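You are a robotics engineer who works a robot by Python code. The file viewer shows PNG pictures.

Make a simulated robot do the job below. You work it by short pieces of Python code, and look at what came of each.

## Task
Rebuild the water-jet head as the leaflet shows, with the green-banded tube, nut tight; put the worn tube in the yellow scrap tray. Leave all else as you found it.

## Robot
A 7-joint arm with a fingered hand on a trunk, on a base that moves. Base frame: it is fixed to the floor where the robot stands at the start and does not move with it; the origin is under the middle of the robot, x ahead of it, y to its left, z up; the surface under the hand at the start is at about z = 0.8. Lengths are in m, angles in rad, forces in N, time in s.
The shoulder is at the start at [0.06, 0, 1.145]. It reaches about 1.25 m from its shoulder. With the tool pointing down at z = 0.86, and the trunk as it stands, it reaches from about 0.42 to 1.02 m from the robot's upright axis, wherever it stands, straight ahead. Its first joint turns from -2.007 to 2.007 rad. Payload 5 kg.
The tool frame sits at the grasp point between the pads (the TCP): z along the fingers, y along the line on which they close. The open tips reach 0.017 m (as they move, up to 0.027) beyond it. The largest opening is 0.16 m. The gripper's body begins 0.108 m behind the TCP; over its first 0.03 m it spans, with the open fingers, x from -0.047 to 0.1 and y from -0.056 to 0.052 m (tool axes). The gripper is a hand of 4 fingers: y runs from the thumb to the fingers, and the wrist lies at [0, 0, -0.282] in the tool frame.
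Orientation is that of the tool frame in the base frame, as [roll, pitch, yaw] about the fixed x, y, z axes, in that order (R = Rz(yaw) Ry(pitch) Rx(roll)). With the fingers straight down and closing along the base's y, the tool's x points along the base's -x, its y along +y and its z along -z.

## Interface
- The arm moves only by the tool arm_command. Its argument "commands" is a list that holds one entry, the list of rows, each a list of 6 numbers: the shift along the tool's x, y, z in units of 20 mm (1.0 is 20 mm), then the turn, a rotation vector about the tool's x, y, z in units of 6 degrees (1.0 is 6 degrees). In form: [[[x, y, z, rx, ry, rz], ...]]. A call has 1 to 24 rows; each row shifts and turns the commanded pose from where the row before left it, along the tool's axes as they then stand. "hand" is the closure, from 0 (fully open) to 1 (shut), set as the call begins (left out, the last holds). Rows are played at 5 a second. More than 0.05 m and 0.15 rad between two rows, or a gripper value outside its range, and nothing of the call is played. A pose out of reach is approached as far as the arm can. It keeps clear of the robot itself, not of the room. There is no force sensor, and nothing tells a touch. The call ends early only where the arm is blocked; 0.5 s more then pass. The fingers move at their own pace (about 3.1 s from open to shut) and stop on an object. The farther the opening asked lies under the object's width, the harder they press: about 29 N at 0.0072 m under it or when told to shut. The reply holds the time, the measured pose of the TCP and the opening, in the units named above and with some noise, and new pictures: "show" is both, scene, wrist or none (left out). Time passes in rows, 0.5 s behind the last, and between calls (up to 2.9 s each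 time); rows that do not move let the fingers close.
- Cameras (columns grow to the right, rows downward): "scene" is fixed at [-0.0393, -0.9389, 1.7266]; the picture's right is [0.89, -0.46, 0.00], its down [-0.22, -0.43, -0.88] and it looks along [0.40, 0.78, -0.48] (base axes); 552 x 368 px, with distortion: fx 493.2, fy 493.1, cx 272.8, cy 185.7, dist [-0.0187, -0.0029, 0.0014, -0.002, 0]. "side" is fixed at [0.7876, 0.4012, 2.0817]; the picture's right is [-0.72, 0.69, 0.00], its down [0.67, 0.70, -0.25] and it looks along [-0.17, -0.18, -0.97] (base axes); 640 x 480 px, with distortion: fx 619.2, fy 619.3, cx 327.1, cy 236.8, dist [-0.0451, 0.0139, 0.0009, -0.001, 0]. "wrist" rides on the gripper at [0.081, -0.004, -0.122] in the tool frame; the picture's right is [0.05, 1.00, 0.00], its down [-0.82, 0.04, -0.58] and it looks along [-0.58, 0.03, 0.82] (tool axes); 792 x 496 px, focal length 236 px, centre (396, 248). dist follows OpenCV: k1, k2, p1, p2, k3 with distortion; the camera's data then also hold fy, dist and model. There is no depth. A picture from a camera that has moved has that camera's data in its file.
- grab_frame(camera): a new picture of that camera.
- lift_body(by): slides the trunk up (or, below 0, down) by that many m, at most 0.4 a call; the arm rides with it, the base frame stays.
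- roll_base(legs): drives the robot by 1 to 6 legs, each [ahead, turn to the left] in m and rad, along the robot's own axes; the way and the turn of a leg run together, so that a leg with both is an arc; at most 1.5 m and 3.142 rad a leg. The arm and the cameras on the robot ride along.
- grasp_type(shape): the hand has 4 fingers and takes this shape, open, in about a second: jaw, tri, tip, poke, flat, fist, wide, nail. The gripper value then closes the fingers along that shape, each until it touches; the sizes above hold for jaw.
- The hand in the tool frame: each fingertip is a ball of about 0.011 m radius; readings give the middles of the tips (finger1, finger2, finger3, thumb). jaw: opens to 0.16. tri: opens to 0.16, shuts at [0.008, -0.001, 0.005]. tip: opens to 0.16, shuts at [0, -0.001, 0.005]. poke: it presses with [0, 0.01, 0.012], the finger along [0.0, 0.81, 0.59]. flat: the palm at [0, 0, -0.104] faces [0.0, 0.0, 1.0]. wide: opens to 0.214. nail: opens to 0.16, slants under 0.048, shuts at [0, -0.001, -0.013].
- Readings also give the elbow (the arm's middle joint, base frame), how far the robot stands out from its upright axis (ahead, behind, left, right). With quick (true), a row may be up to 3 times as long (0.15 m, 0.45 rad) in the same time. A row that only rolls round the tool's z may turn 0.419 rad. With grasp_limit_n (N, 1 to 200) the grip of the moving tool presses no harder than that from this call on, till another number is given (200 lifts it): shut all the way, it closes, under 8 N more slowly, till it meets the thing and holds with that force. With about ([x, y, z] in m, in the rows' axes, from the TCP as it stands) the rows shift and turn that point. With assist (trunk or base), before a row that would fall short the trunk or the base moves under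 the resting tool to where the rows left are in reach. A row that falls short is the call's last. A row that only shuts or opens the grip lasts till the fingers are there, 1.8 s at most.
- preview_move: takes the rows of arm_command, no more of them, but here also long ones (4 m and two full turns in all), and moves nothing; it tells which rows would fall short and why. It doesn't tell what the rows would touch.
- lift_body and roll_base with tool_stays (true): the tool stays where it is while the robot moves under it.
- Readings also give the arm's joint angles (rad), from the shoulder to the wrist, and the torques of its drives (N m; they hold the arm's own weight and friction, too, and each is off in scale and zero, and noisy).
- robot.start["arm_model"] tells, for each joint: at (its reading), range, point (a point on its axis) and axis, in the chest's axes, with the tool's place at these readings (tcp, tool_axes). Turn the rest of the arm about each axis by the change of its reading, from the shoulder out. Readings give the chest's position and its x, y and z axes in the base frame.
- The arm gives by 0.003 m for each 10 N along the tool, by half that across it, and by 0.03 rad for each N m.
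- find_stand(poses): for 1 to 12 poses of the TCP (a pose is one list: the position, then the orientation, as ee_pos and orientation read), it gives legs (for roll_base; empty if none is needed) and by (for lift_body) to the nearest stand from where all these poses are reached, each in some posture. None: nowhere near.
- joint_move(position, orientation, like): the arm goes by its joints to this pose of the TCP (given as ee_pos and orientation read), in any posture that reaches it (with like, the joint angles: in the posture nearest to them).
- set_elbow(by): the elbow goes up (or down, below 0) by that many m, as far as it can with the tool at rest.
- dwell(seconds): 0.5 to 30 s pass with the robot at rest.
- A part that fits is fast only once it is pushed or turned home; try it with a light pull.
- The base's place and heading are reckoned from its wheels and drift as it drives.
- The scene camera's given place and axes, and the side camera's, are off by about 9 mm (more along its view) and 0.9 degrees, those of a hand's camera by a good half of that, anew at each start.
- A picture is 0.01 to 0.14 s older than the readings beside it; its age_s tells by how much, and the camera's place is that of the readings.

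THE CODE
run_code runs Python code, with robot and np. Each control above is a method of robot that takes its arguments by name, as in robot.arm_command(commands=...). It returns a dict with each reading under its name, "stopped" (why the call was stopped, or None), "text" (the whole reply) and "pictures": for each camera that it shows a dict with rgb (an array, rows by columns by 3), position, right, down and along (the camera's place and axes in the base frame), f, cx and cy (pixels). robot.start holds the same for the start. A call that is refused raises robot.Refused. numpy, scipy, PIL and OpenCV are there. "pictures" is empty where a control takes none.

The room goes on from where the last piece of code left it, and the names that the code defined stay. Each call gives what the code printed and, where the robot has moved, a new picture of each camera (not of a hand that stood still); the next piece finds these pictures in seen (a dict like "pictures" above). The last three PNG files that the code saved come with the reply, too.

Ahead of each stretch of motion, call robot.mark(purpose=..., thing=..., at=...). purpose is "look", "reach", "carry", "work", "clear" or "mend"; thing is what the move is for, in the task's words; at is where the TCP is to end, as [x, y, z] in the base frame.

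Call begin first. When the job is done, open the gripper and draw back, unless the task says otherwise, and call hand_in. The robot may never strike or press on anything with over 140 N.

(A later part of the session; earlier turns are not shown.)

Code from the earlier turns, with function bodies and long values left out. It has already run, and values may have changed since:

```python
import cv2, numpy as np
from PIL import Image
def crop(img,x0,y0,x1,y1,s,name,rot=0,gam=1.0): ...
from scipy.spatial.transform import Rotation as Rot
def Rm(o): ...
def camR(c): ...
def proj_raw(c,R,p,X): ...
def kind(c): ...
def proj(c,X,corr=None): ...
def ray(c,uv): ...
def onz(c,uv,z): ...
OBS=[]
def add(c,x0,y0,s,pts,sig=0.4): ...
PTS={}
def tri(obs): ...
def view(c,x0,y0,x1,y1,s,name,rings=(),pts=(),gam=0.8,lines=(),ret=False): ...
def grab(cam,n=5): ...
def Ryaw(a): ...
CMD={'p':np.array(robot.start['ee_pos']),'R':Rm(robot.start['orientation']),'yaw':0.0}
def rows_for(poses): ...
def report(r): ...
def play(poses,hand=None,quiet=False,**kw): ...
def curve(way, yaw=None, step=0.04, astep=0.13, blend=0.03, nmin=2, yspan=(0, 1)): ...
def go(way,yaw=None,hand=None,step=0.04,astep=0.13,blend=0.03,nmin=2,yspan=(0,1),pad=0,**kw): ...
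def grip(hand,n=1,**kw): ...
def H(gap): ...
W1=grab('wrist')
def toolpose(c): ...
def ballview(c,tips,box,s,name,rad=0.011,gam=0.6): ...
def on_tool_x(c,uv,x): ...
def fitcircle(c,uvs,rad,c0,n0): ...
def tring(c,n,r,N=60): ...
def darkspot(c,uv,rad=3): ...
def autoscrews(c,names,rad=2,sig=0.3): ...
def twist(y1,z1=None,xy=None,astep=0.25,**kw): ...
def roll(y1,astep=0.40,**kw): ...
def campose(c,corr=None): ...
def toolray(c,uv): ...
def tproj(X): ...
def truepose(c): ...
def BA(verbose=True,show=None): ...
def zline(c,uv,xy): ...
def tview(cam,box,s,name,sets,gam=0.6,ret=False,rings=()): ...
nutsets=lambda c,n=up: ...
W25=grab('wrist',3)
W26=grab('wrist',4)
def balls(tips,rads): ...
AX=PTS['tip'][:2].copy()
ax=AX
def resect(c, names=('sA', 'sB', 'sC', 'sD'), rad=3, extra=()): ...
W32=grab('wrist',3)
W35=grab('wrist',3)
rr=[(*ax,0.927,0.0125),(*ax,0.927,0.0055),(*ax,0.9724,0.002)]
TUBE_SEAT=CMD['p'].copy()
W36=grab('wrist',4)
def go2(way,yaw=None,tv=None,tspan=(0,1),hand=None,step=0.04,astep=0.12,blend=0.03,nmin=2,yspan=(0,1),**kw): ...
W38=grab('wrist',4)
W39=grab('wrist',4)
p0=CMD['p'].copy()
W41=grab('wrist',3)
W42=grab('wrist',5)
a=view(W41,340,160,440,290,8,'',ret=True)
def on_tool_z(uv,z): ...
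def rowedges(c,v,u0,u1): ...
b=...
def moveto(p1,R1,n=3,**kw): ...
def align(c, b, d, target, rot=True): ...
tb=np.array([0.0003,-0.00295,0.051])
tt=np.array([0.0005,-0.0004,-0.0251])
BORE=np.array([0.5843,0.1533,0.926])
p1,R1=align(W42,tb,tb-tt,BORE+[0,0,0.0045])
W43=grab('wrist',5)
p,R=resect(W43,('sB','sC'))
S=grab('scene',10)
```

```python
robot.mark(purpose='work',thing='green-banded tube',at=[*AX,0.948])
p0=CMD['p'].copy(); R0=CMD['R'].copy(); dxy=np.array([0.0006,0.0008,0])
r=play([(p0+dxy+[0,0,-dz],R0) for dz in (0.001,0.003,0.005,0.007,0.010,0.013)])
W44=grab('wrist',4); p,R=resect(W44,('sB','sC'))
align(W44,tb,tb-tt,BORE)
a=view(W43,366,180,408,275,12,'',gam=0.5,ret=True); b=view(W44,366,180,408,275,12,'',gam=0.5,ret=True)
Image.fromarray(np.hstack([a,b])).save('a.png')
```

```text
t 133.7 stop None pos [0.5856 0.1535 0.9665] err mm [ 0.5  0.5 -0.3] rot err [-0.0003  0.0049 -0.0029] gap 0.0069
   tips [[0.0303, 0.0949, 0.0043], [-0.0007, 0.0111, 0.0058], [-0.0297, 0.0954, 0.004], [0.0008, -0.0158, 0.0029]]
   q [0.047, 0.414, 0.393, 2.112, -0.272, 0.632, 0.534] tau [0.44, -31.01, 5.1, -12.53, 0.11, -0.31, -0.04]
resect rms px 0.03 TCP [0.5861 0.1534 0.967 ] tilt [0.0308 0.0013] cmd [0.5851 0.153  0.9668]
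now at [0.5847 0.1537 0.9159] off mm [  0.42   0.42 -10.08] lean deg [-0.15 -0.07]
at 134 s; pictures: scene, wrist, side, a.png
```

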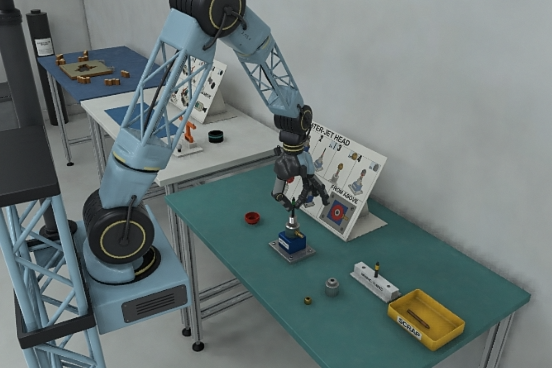

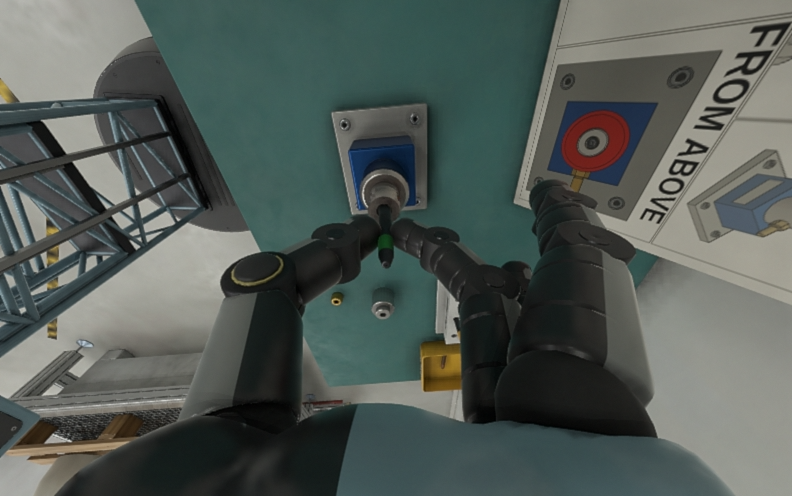

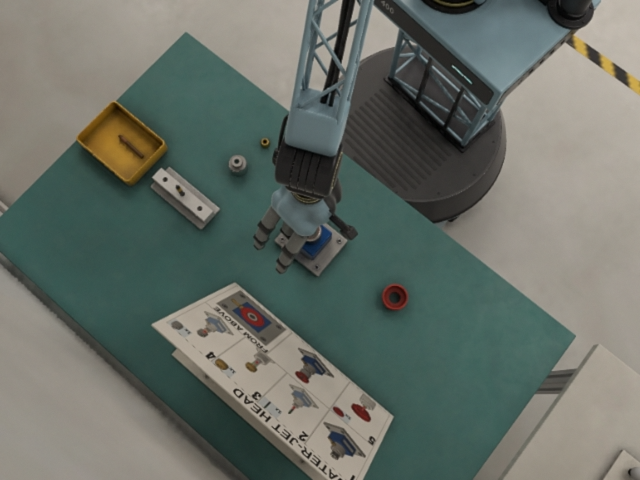

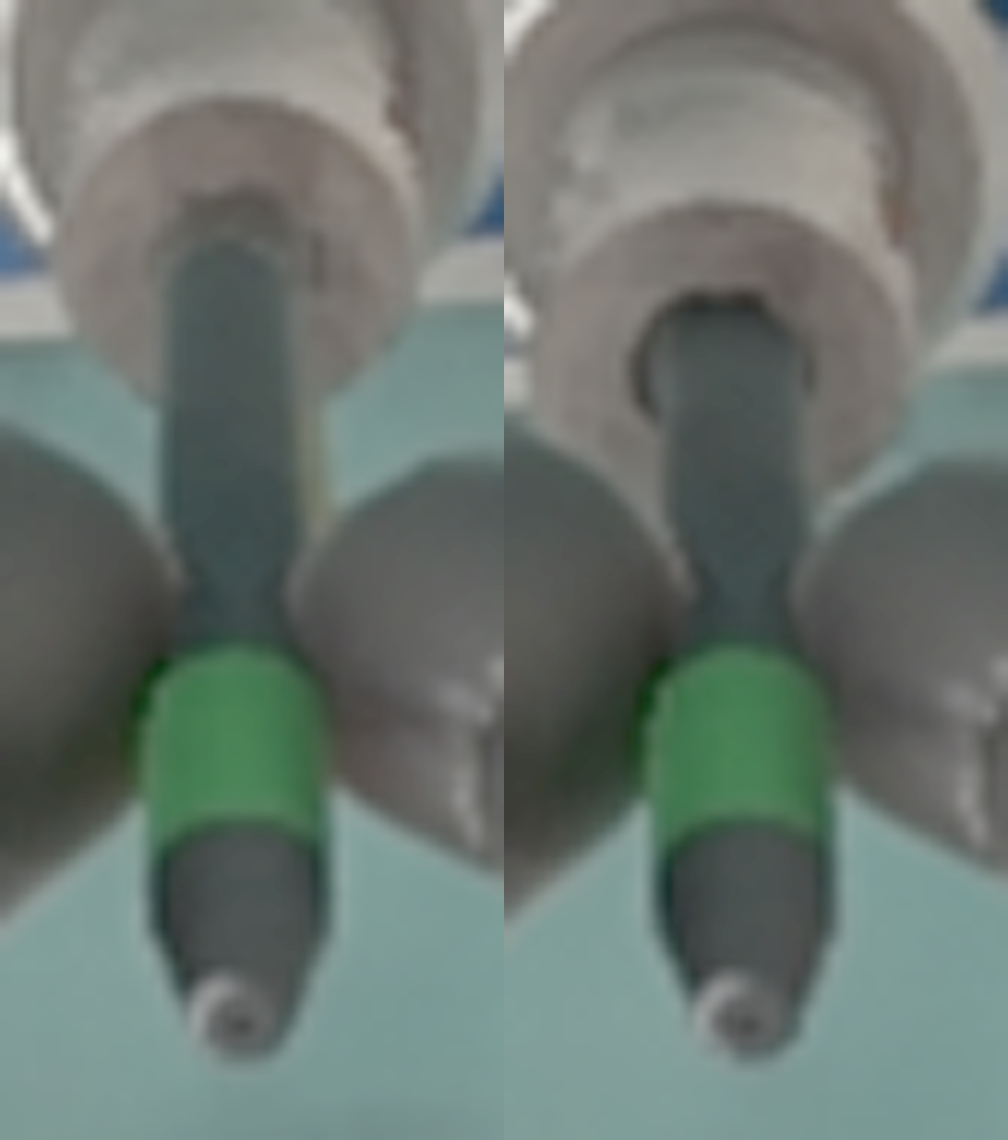

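```python
p0=CMD['p'].copy(); dxy=np.array([-0.0004,-0.0004,0])
r=play([(np.r_[(p0+dxy)[:2],z],R0) for z in (0.963,0.958,0.953,0.949,0.947,0.9455)])
W45=grab('wrist',4); p,R=resect(W45,('sB','sC'))
align(W45,tb,tb-tt,BORE)
print('seated tip should show at',proj(W45,PTS['tip']))
a=view(W44,366,190,408,285,12,'',gam=0.5,ret=True); b=view(W45,366,190,408,285,12,'',[(*PTS['tip'],0.0022)],gam=0.5,ret=True)
Image.fromarray(np.hstack([a,b])).save('a.png')
```

```text
t 135.2 stop None pos [0.5852 0.1549 0.9486] err mm [0.5 2.3 3.1] rot err [-0.0003  0.0049 -0.0029] gap 0.007
   tips [[0.0303, 0.0949, 0.0043], [-0.0007, 0.0111, 0.0058], [-0.0297, 0.0954, 0.004], [0.0008, -0.0158, 0.0029]]
   q [0.03, 0.443, 0.374, 2.122, -0.293, 0.59, 0.553] tau [0.42, -29.55, 4.52, -11.15, 0.11, -0.29, 0.0]
resect rms px 0.02 TCP [0.5852 0.1536 0.9474] tilt [0.0279 0.0011] cmd [0.5847 0.1526 0.9455]
now at [0.5836 0.1539 0.8964] off mm [ -0.67   0.65 -29.64] lean deg [-0.32 -0.08]
seated tip should show at [[385.68090167 266.16724038]]
at 135 s; pictures: scene, wrist, side, a.png
```

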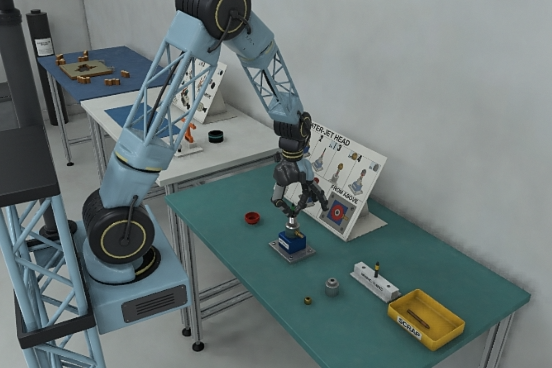

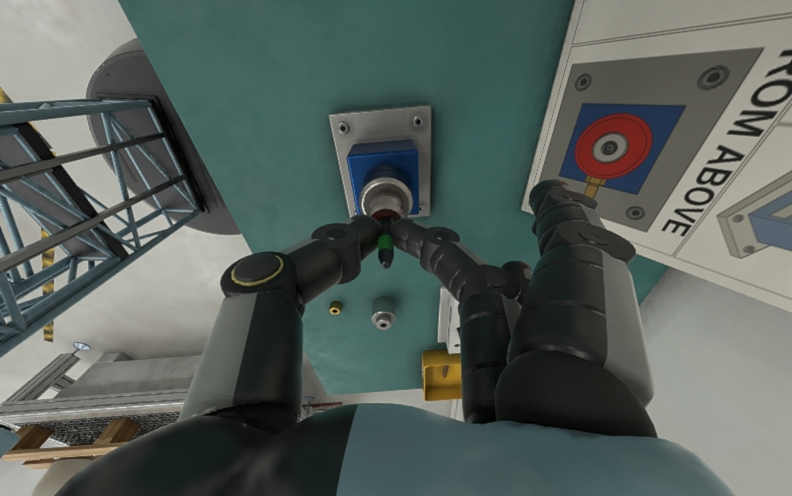

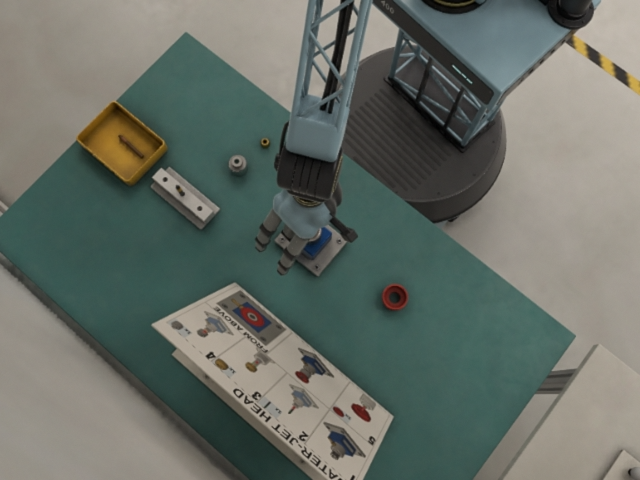

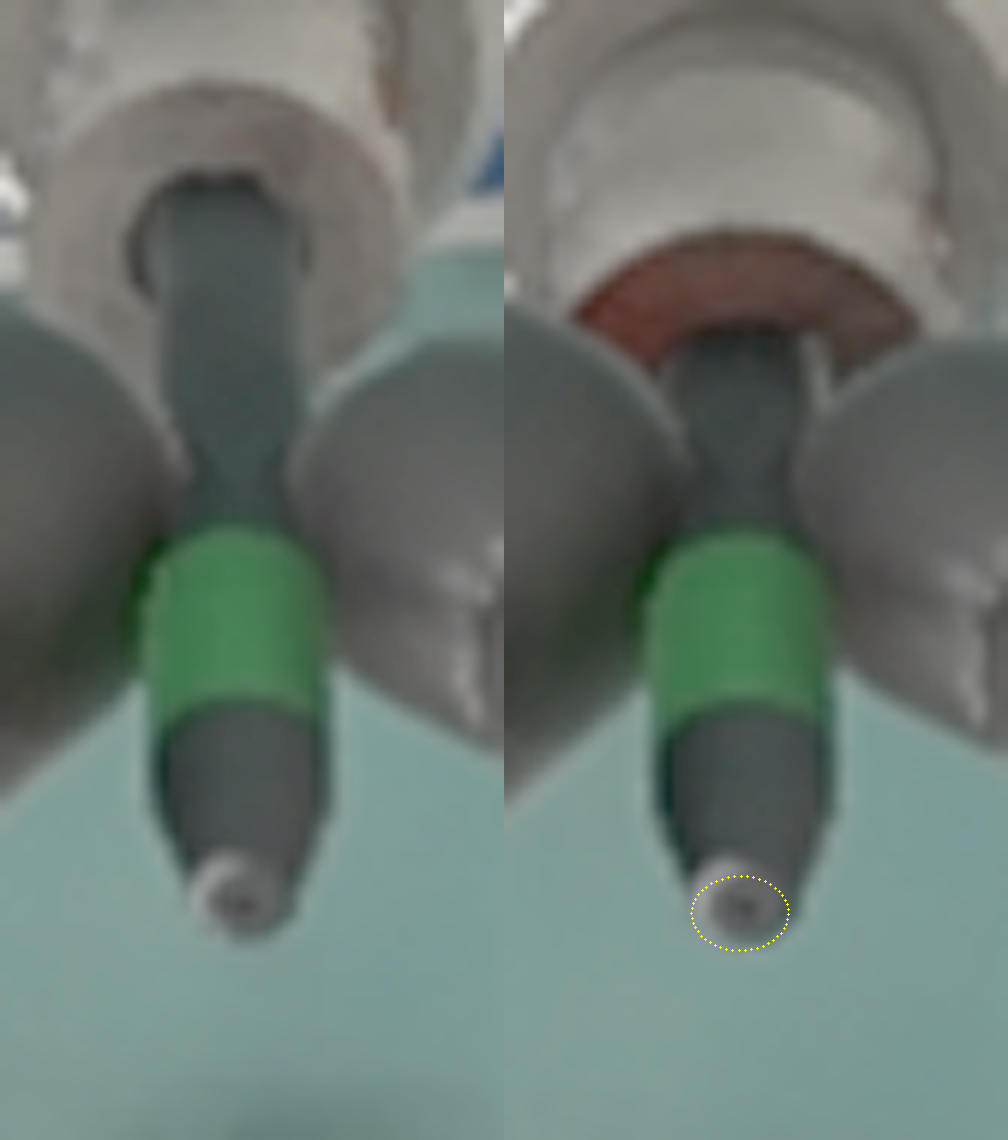

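```python
robot.mark(purpose='clear',thing='green-banded tube',at=[*AX,1.0])
r=grip(H(0.036),1)
W46=grab('wrist',3); p,R=resect(W46,('sB','sC')); print(proj(W46,PTS['tip']))
a=view(W46,366,190,408,285,10,'',[(*PTS['tip'],0.0022)],gam=0.5,ret=True); Image.fromarray(a).save('a.png')
view(W39,120,190,280,270,10,'b.png',gam=0.7)
view(W38,165,170,300,240,10,'c.png',gam=0.7)
```

```text
t 136.6 stop None pos [0.584  0.1527 0.946 ] err mm [-0.7  0.1  0.5] rot err [-0.0003  0.0049 -0.0029] gap 0.0368
   tips [[0.0304, 0.1195, -0.0109], [-0.0008, 0.0283, 0.0051], [-0.0298, 0.123, -0.0133], [-0.0004, -0.0311, 0.0047]]
   q [0.03, 0.445, 0.372, 2.124, -0.293, 0.59, 0.553] tau [0.43, -30.89, 4.62, -11.72, 0.12, -0.36, -0.03]
resect rms px 0.01 TCP [0.5848 0.153  0.9459] tilt [0.0313 0.0038] cmd [0.5847 0.1526 0.9455]
[[386.46456476 267.11315959]]
at 137 s; pictures: scene, wrist, side, a.png, b.png, c.png
```

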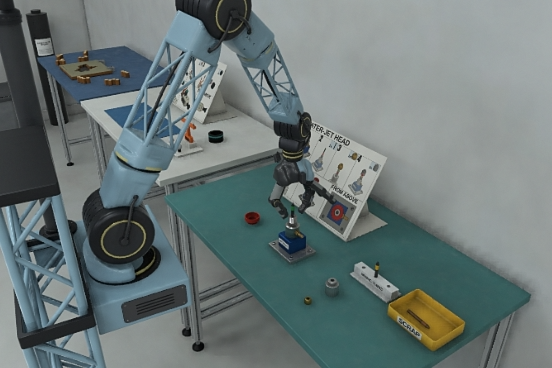

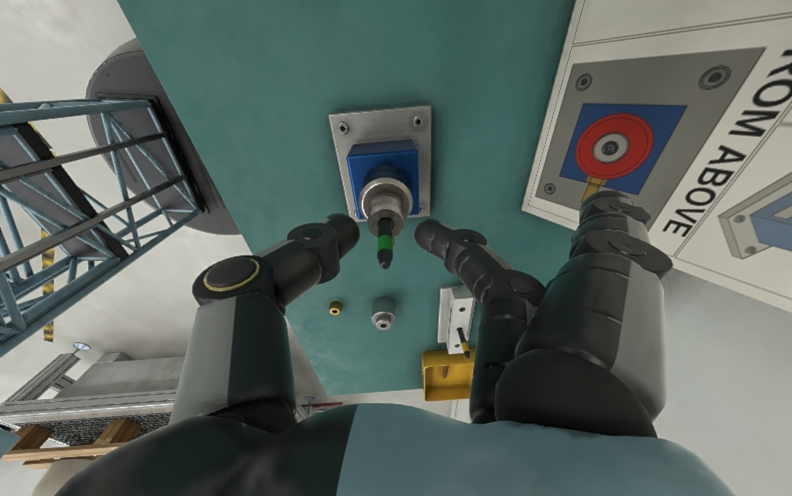

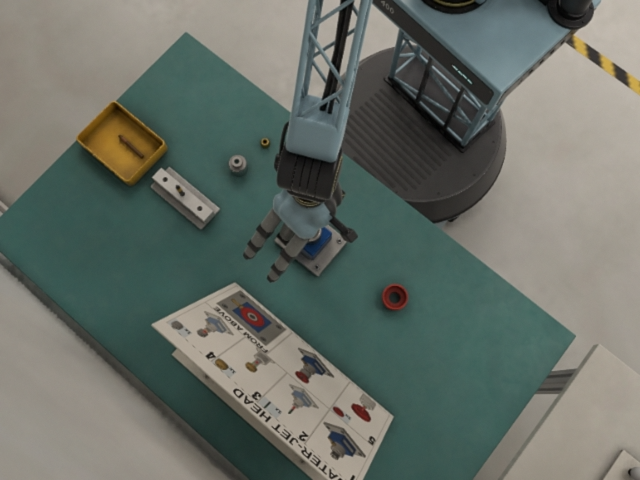

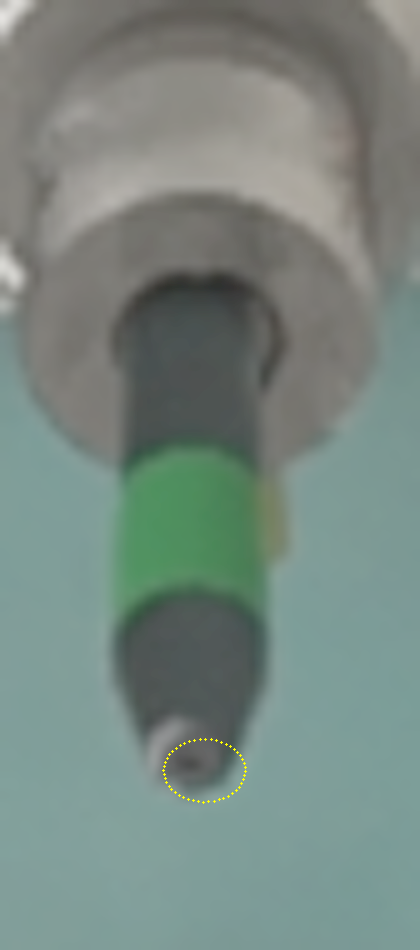

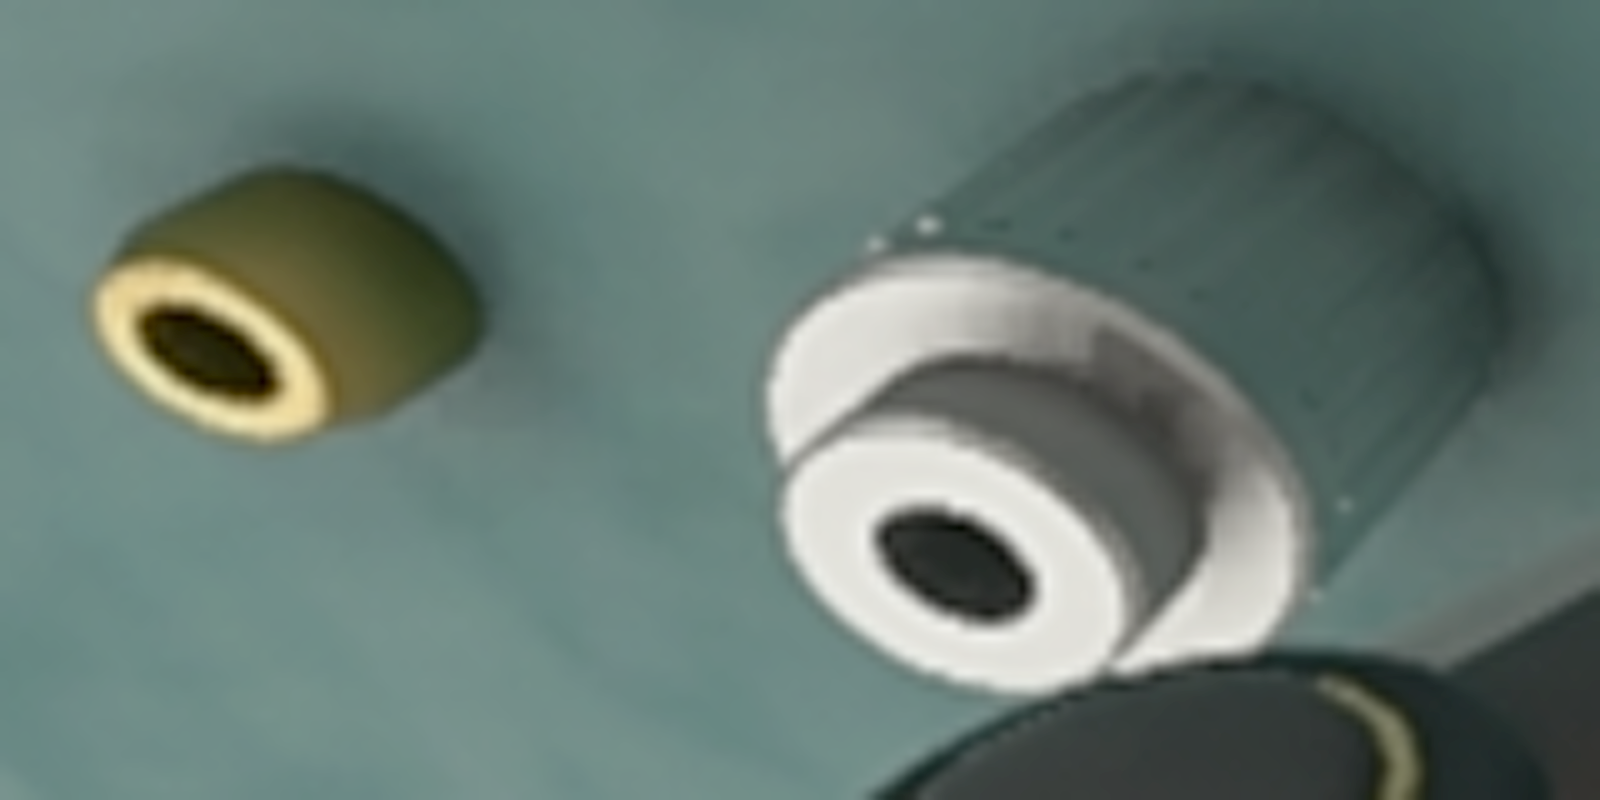

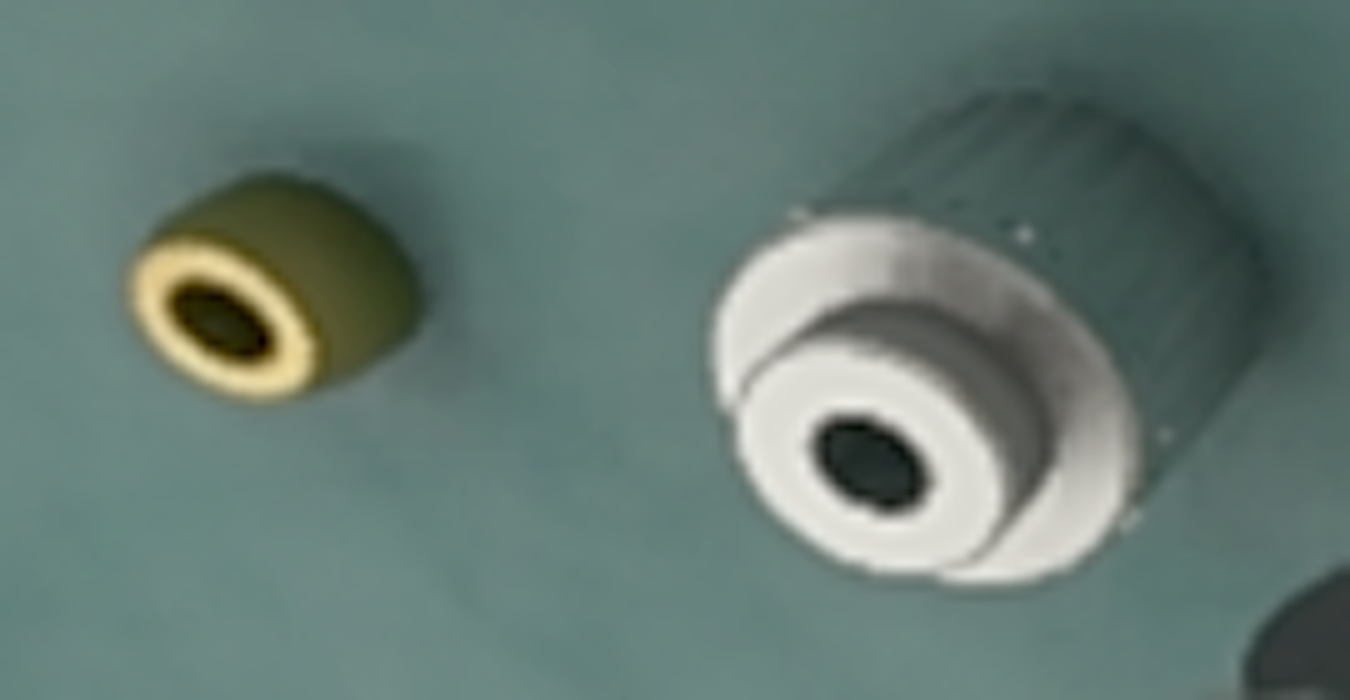

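```python
add(W39,120,190,10,dict(ct=(210,352),nt=(954,566)),0.3); add(W38,165,170,10,dict(ct=(221,321),nt=(871,464)),0.3)
add(W39,340,160,8,dict(gt=(380,826),h1=(397,466),r4=(540,190),b3=(70,127),b4=(697,83)),0.4)
add(W32,330,170,7,dict(ct=(405,453)),0.3); add(W25,340,180,7,dict(nt=(335,560)),0.3)
PTS['ct']=tri([(o[0],o[2]) for o in OBS if o[1]=='ct']); PTS['nt']=tri([(o[0],o[2]) for o in OBS if o[1]=='nt'])
for c in (W32,W26,W46): 
    q=darkspot(c,proj(c,PTS['nt'])[0],3); print(q-proj(c,PTS['nt'])[0])
BA(show=['ct','nt','tip'])
ct=PTS['ct']; nt=PTS['nt']
print('W32 true',truepose(W32)[0],'W25',truepose(W25)[0])
a=view(W39,120,190,280,270,10,'b.png',[(*ct,0.0083),(*ct,0.005),(*ct[:2],0.800,0.0095),(*ct[:2],0.807,0.010),(*nt,0.011),(*nt[:2],nt[2]-0.009,0.018),(*nt[:2],0.8,0.018)],gam=0.7)
```

```text
[-0.65409069 -6.63486553]
[ 0.90678378 -1.13297418]
[ 0.00606042 -0.81439812]
cost 64.92078412895813 551
{'wrist': array([-0.0051,  0.004 ,  0.0059,  0.0048,  0.0008, -0.0033]), 'scene': array([ 0.0008, -0.0062, -0.0005, -0.0003,  0.0009, -0.0119]), 'side': array([-0.0052,  0.0076, -0.0068,  0.0001, -0.0041,  0.0143])}
d6 rms [0.24 0.68 0.33 1.53 1.35 0.67]
ct [ 0.5055 -0.0771  0.813 ] [0.8 0.7 1.1] rms px 0.09
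nt [ 0.5855 -0.0734  0.8436] [0.6 0.5 1. ] rms px 0.12
tip [0.5841 0.1532 0.9727] [0.2 0.2 0.8] rms px 0.25
W32 true [ 0.50688174 -0.07721001  0.81708796] W25 [ 0.585969   -0.07422547  0.82279898]
at 137 s; pictures: b.png
```

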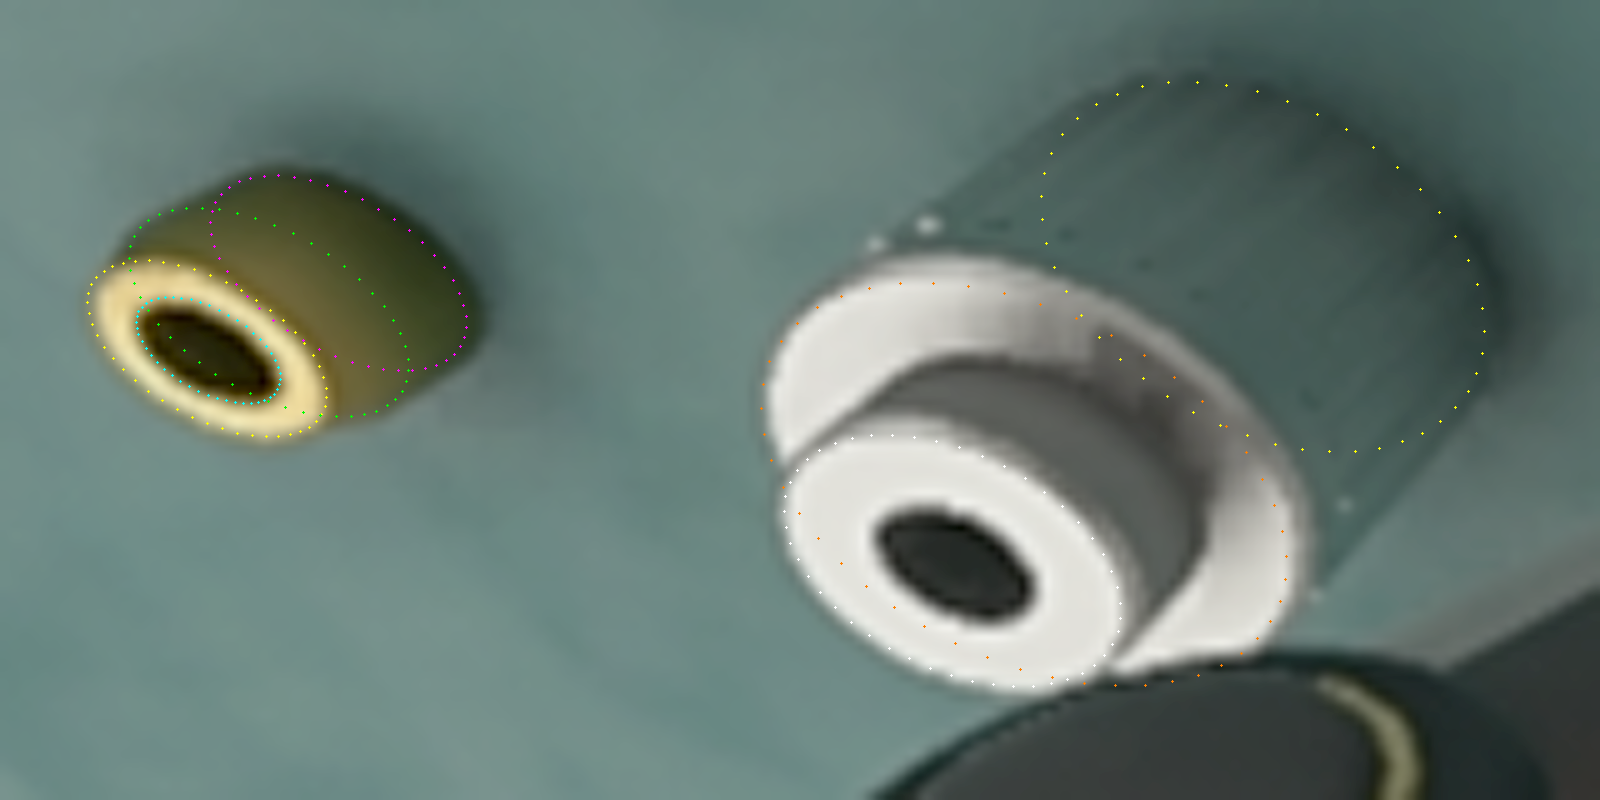

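```python
def synctv(): CMD['tv']=Rot.from_matrix(CMD['R']@Ryaw(CMD['yaw']).T).as_rotvec()
synctv()
robot.mark(purpose='reach',thing='collet',at=[0.5055,-0.0765,0.817])
p0=CMD['p'].copy()
r=go2([[p0[0],p0[1],1.025],[0.504,-0.0758,1.0],[0.504,-0.0758,0.835]],yaw=0.0,tv=[0,0,0],tspan=(0.1,0.6),yspan=(0.1,0.85),blend=0.05,astep=0.148)
W47=grab('wrist',4)
view(W47,340,170,440,270,9,'a.png',[(*ct,0.0083)],gam=0.6)
```

```text
t 140.4 stop None pos [ 0.5046 -0.0753  0.8359] err mm [0.6 0.5 0.9] rot err [ 0.0004 -0.003   0.0016] gap 0.0368
   tips [[0.0294, 0.1248, -0.0151], [-0.0005, 0.0288, 0.0066], [-0.0296, 0.1252, -0.0154], [-0.0004, -0.0311, 0.0047]]
   q [0.496, 0.567, 0.368, 2.351, -0.663, 0.316, -1.112] tau [0.18, -30.23, 5.03, -6.47, 0.09, -0.26, 0.01]
at 140 s; pictures: scene, wrist, side, a.png
```

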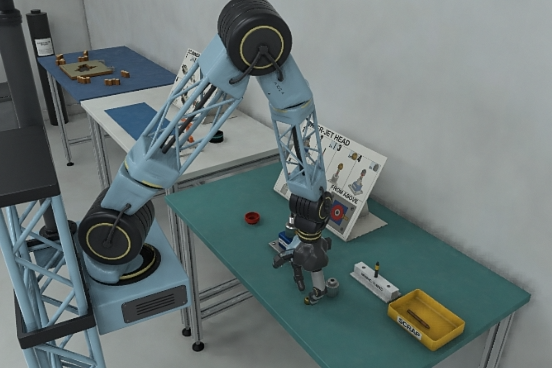

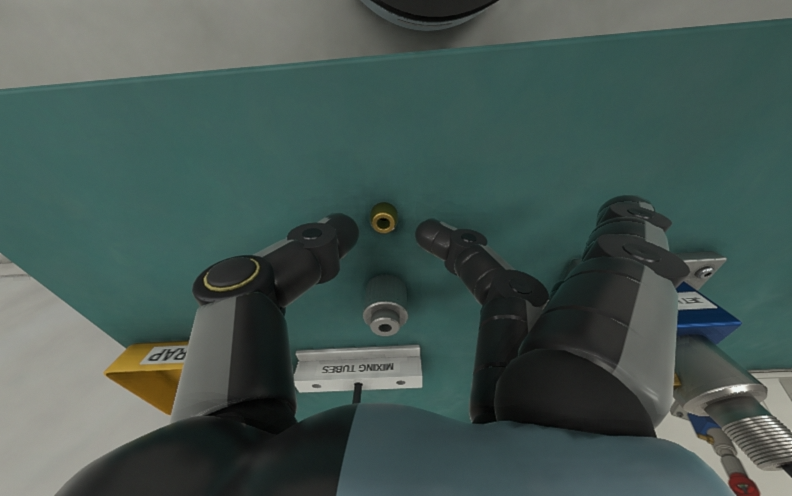

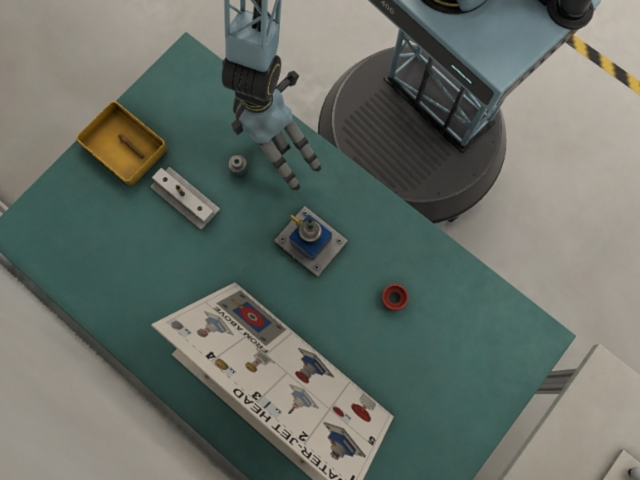

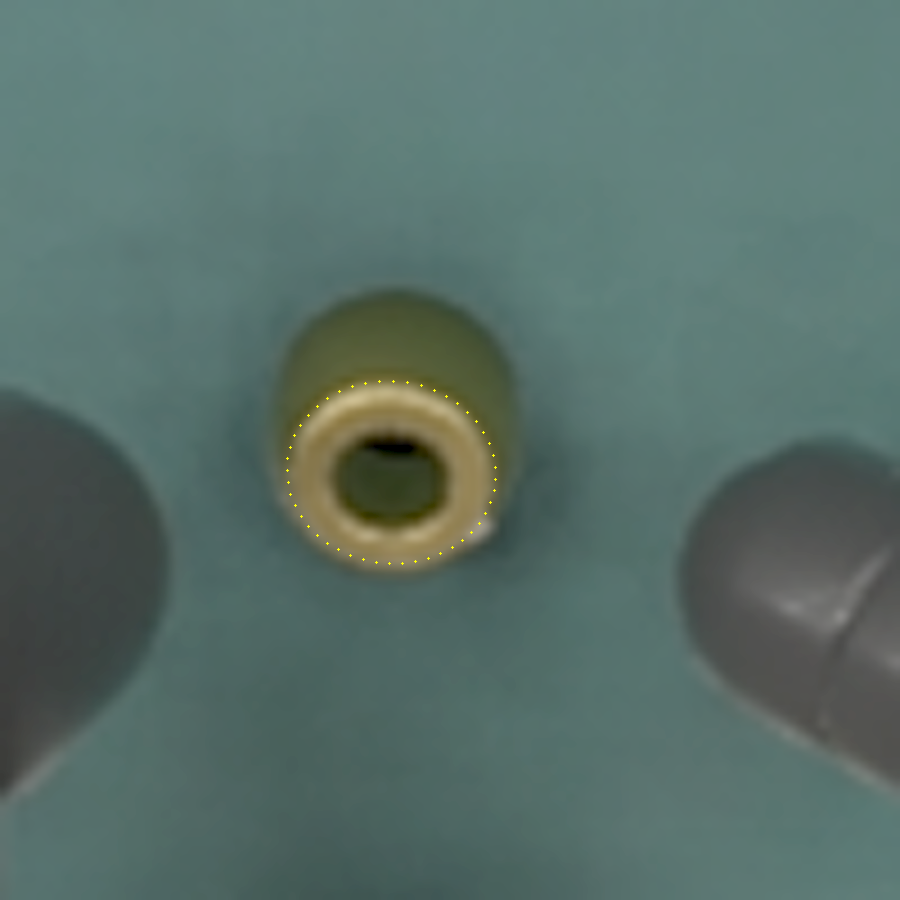

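```python
p,R=truepose(W47); q=on_tool_z((383.45,223.0),p[2]-0.813); print(p,q)
d=R@(q-[0.0002,-0.0003,q[2]]); d[2]=0
r=go([np.r_[(CMD['p']+d)[:2],0.8172]],step=0.007)
W48=grab('wrist',3); p,R=truepose(W48)
view(W48,340,180,440,270,9,'a.png',[(*ct,0.0083)],gam=0.6)
print(tproj(np.array([0.0002,-0.0003,p[2]-0.813])))
```

```text
[ 0.50448352 -0.0738566   0.83662241] [-0.00111986 -0.00327079  0.02362241]
t 141.5 stop None pos [ 0.5063 -0.0784  0.8186] err mm [1.  0.4 1.4] rot err [-0.0016 -0.004  -0.0006] gap 0.0368
   tips [[0.0294, 0.1248, -0.0151], [-0.0005, 0.0288, 0.0066], [-0.0296, 0.1252, -0.0154], [-0.0004, -0.0311, 0.0047]]
   q [0.459, 0.602, 0.319, 2.344, -0.695, 0.281, -1.087] tau [0.37, -30.6, 4.85, -6.29, 0.08, -0.39, -0.02]
[[387.09333792 234.5539564 ]]
at 141 s; pictures: scene, wrist, side, a.png
```

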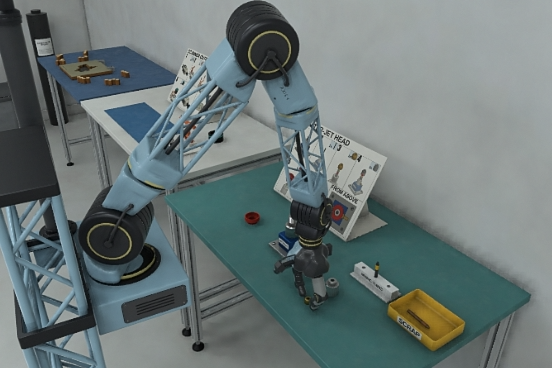

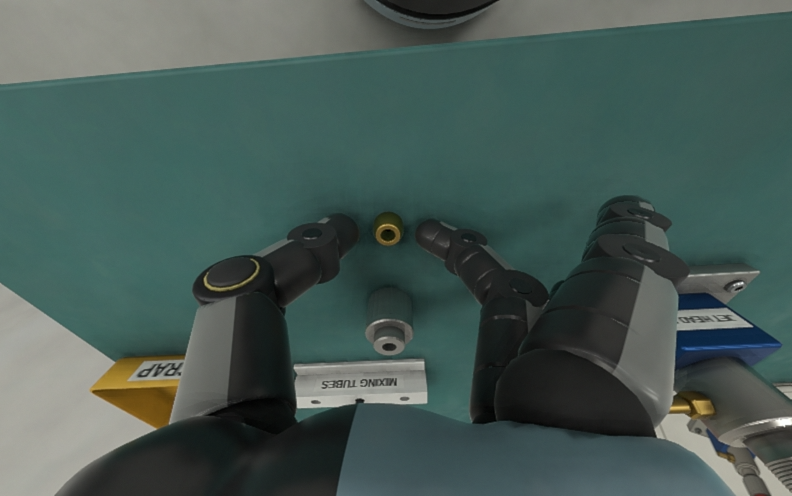

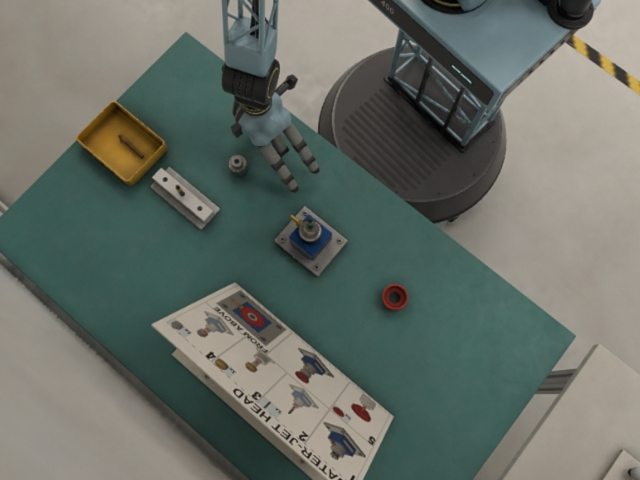

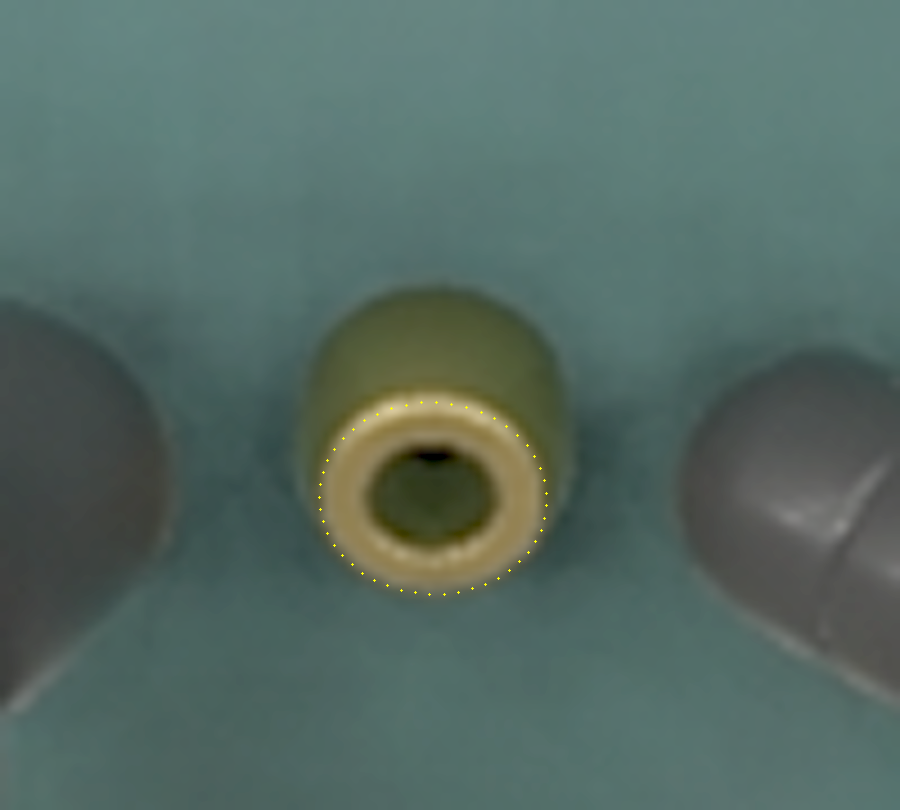

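```python
r=play([(CMD['p']+[0,0,-0.0007],Ryaw(0))]+[(CMD['p']+[0,0,-0.0007],Ryaw(0))]*7,hand=1.0,grasp_limit_n=8)
W49=grab('wrist',3)
robot.mark(purpose='carry',thing='collet',at=[*AX,0.943])
r=go([CMD['p']+[0,0,0.025]],step=0.007)
W50=grab('wrist',3)
a=view(W49,345,195,435,265,9,'',gam=0.6,ret=True); b=view(W50,345,195,435,265,9,'',gam=0.6,ret=True)
Image.fromarray(np.hstack([a,b])).save('a.png')
```

```text
t 143.6 stop None pos [ 0.5059 -0.0783  0.8185] err mm [0.6 0.5 2. ] rot err [-0.0036 -0.003  -0.0026] gap 0.0164
   tips [[0.0304, 0.1108, -0.0042], [-0.0003, 0.0157, 0.0062], [-0.0296, 0.1103, -0.004], [-0.0002, -0.0213, 0.0041]]
   q [0.454, 0.6, 0.316, 2.346, -0.698, 0.278, -1.084] tau [0.38, -29.17, 5.54, -5.85, 0.27, -0.38, -0.02]
t 145.3 stop None pos [ 0.5044 -0.0773  0.8434] err mm [-0.9  1.5  1.9] rot err [-0.0016 -0.003  -0.0026] gap 0.0002
   tips [[0.029, 0.124, -0.0143], [-0.0004, 0.0079, 0.0074], [-0.0302, 0.1253, -0.015], [-0.0008, -0.0127, 0.0033]]
   q [0.515, 0.555, 0.386, 2.349, -0.651, 0.332, -1.127] tau [0.59, -29.08, 5.53, -7.37, 0.13, -0.25, -0.02]
at 145 s; pictures: scene, wrist, side, a.png
```

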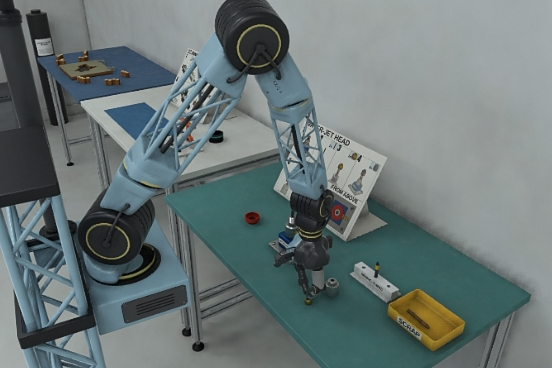

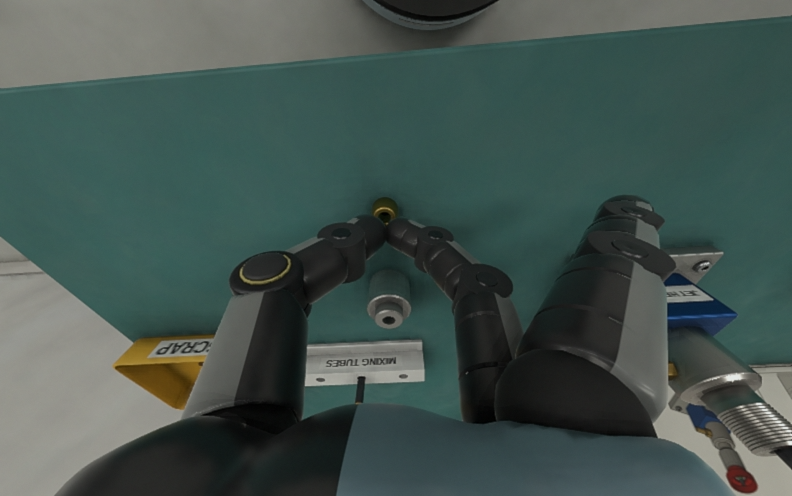

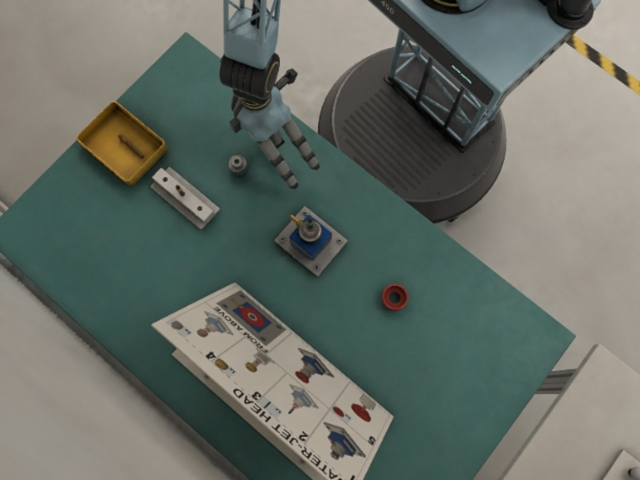

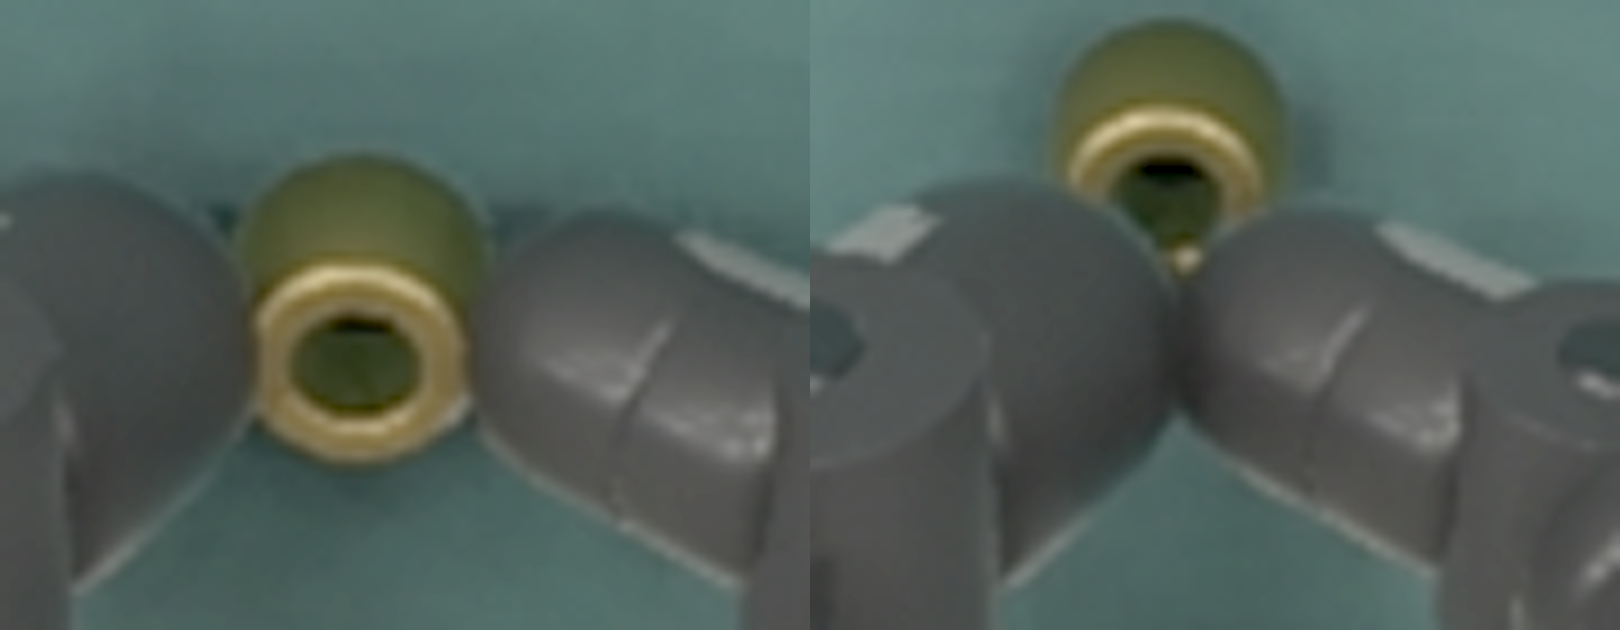

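```python
robot.mark(purpose='mend',thing='collet',at=[0.5055,-0.078,0.80])
r=robot.grasp_type(shape='nail'); report(r)
r=play([(np.array([0.5053,-0.0785,z]),Ryaw(0)) for z in np.linspace(0.8415,0.832,13)],hand=H(0.032)); print(r['text'])
W51=grab('wrist',3)
view(W51,270,160,520,330,6,'a.png',gam=0.6)
S=grab('scene',8); view(S,265,245,345,320,14,'b.png',gam=0.6)
```

```text
t 146.2 stop None pos [ 0.5044 -0.0773  0.8432] err mm [-0.9  1.5  1.7] rot err [-0.0016 -0.003  -0.0026] gap 0.1595
   tips [[0.029, 0.124, -0.0143], [0.0005, 0.0869, 0.0081], [-0.0302, 0.1253, -0.015], [0.0004, -0.0894, 0.0061]]
   q [0.515, 0.557, 0.386, 2.349, -0.651, 0.332, -1.127] tau [0.52, -30.04, 5.41, -7.22, 0.13, -0.22, 0.0]
t 151.6 stop None pos [ 0.5043 -0.0781  0.8329] err mm [-1.   0.4  0.9] rot err [-0.0016 -0.003  -0.0026] gap 0.032
   tips [[0.0298, 0.1226, -0.0138], [0.0005, 0.0267, -0.0109], [-0.0302, 0.1253, -0.015], [-0.0006, -0.0291, -0.0145]]
   q [0.494, 0.574, 0.36, 2.347, -0.668, 0.311, -1.112] tau [0.17, -30.07, 5.03, -7.04, 0.09, -0.31, -0.01]
t: 151.6
ee_pos: [0.5043, -0.0781, 0.8329]
orientation: [-3.14, 0.003, 3.139]
finger_gap: 0.032
shape: nail
fingertips: [[0.0298, 0.1226, -0.0138], [0.0005, 0.0267, -0.0109], [-0.0302, 0.1253, -0.015], [-0.0006, -0.0291, -0.0145]]
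joint angles: [0.494, 0.574, 0.36, 2.347, -0.668, 0.311, -1.112]
joint torques: [0.17, -30.07, 5.03, -7.04, 0.09, -0.31, -0.01]
elbow: [0.3373, -0.1313, 1.5437]
joints allow a turn about the tool's z of: [5.934, -2.443]
trunk travel left (down, up): [-0.5, 0.49]
robot x, y, heading: [-0.0039, 0.0021, -0.001]
stands out: [0.57, 0.31, 0.35, 0.35]
chest position: [0.0006, 0.0003, 1.1451]
chest axes: [[1.0, 0.0, 0.0], [0.0, 1.0, 0.0], [0.0, 0.0, 1.0]]
at 152 s; pictures: scene, wrist, side, a.png, b.png
```

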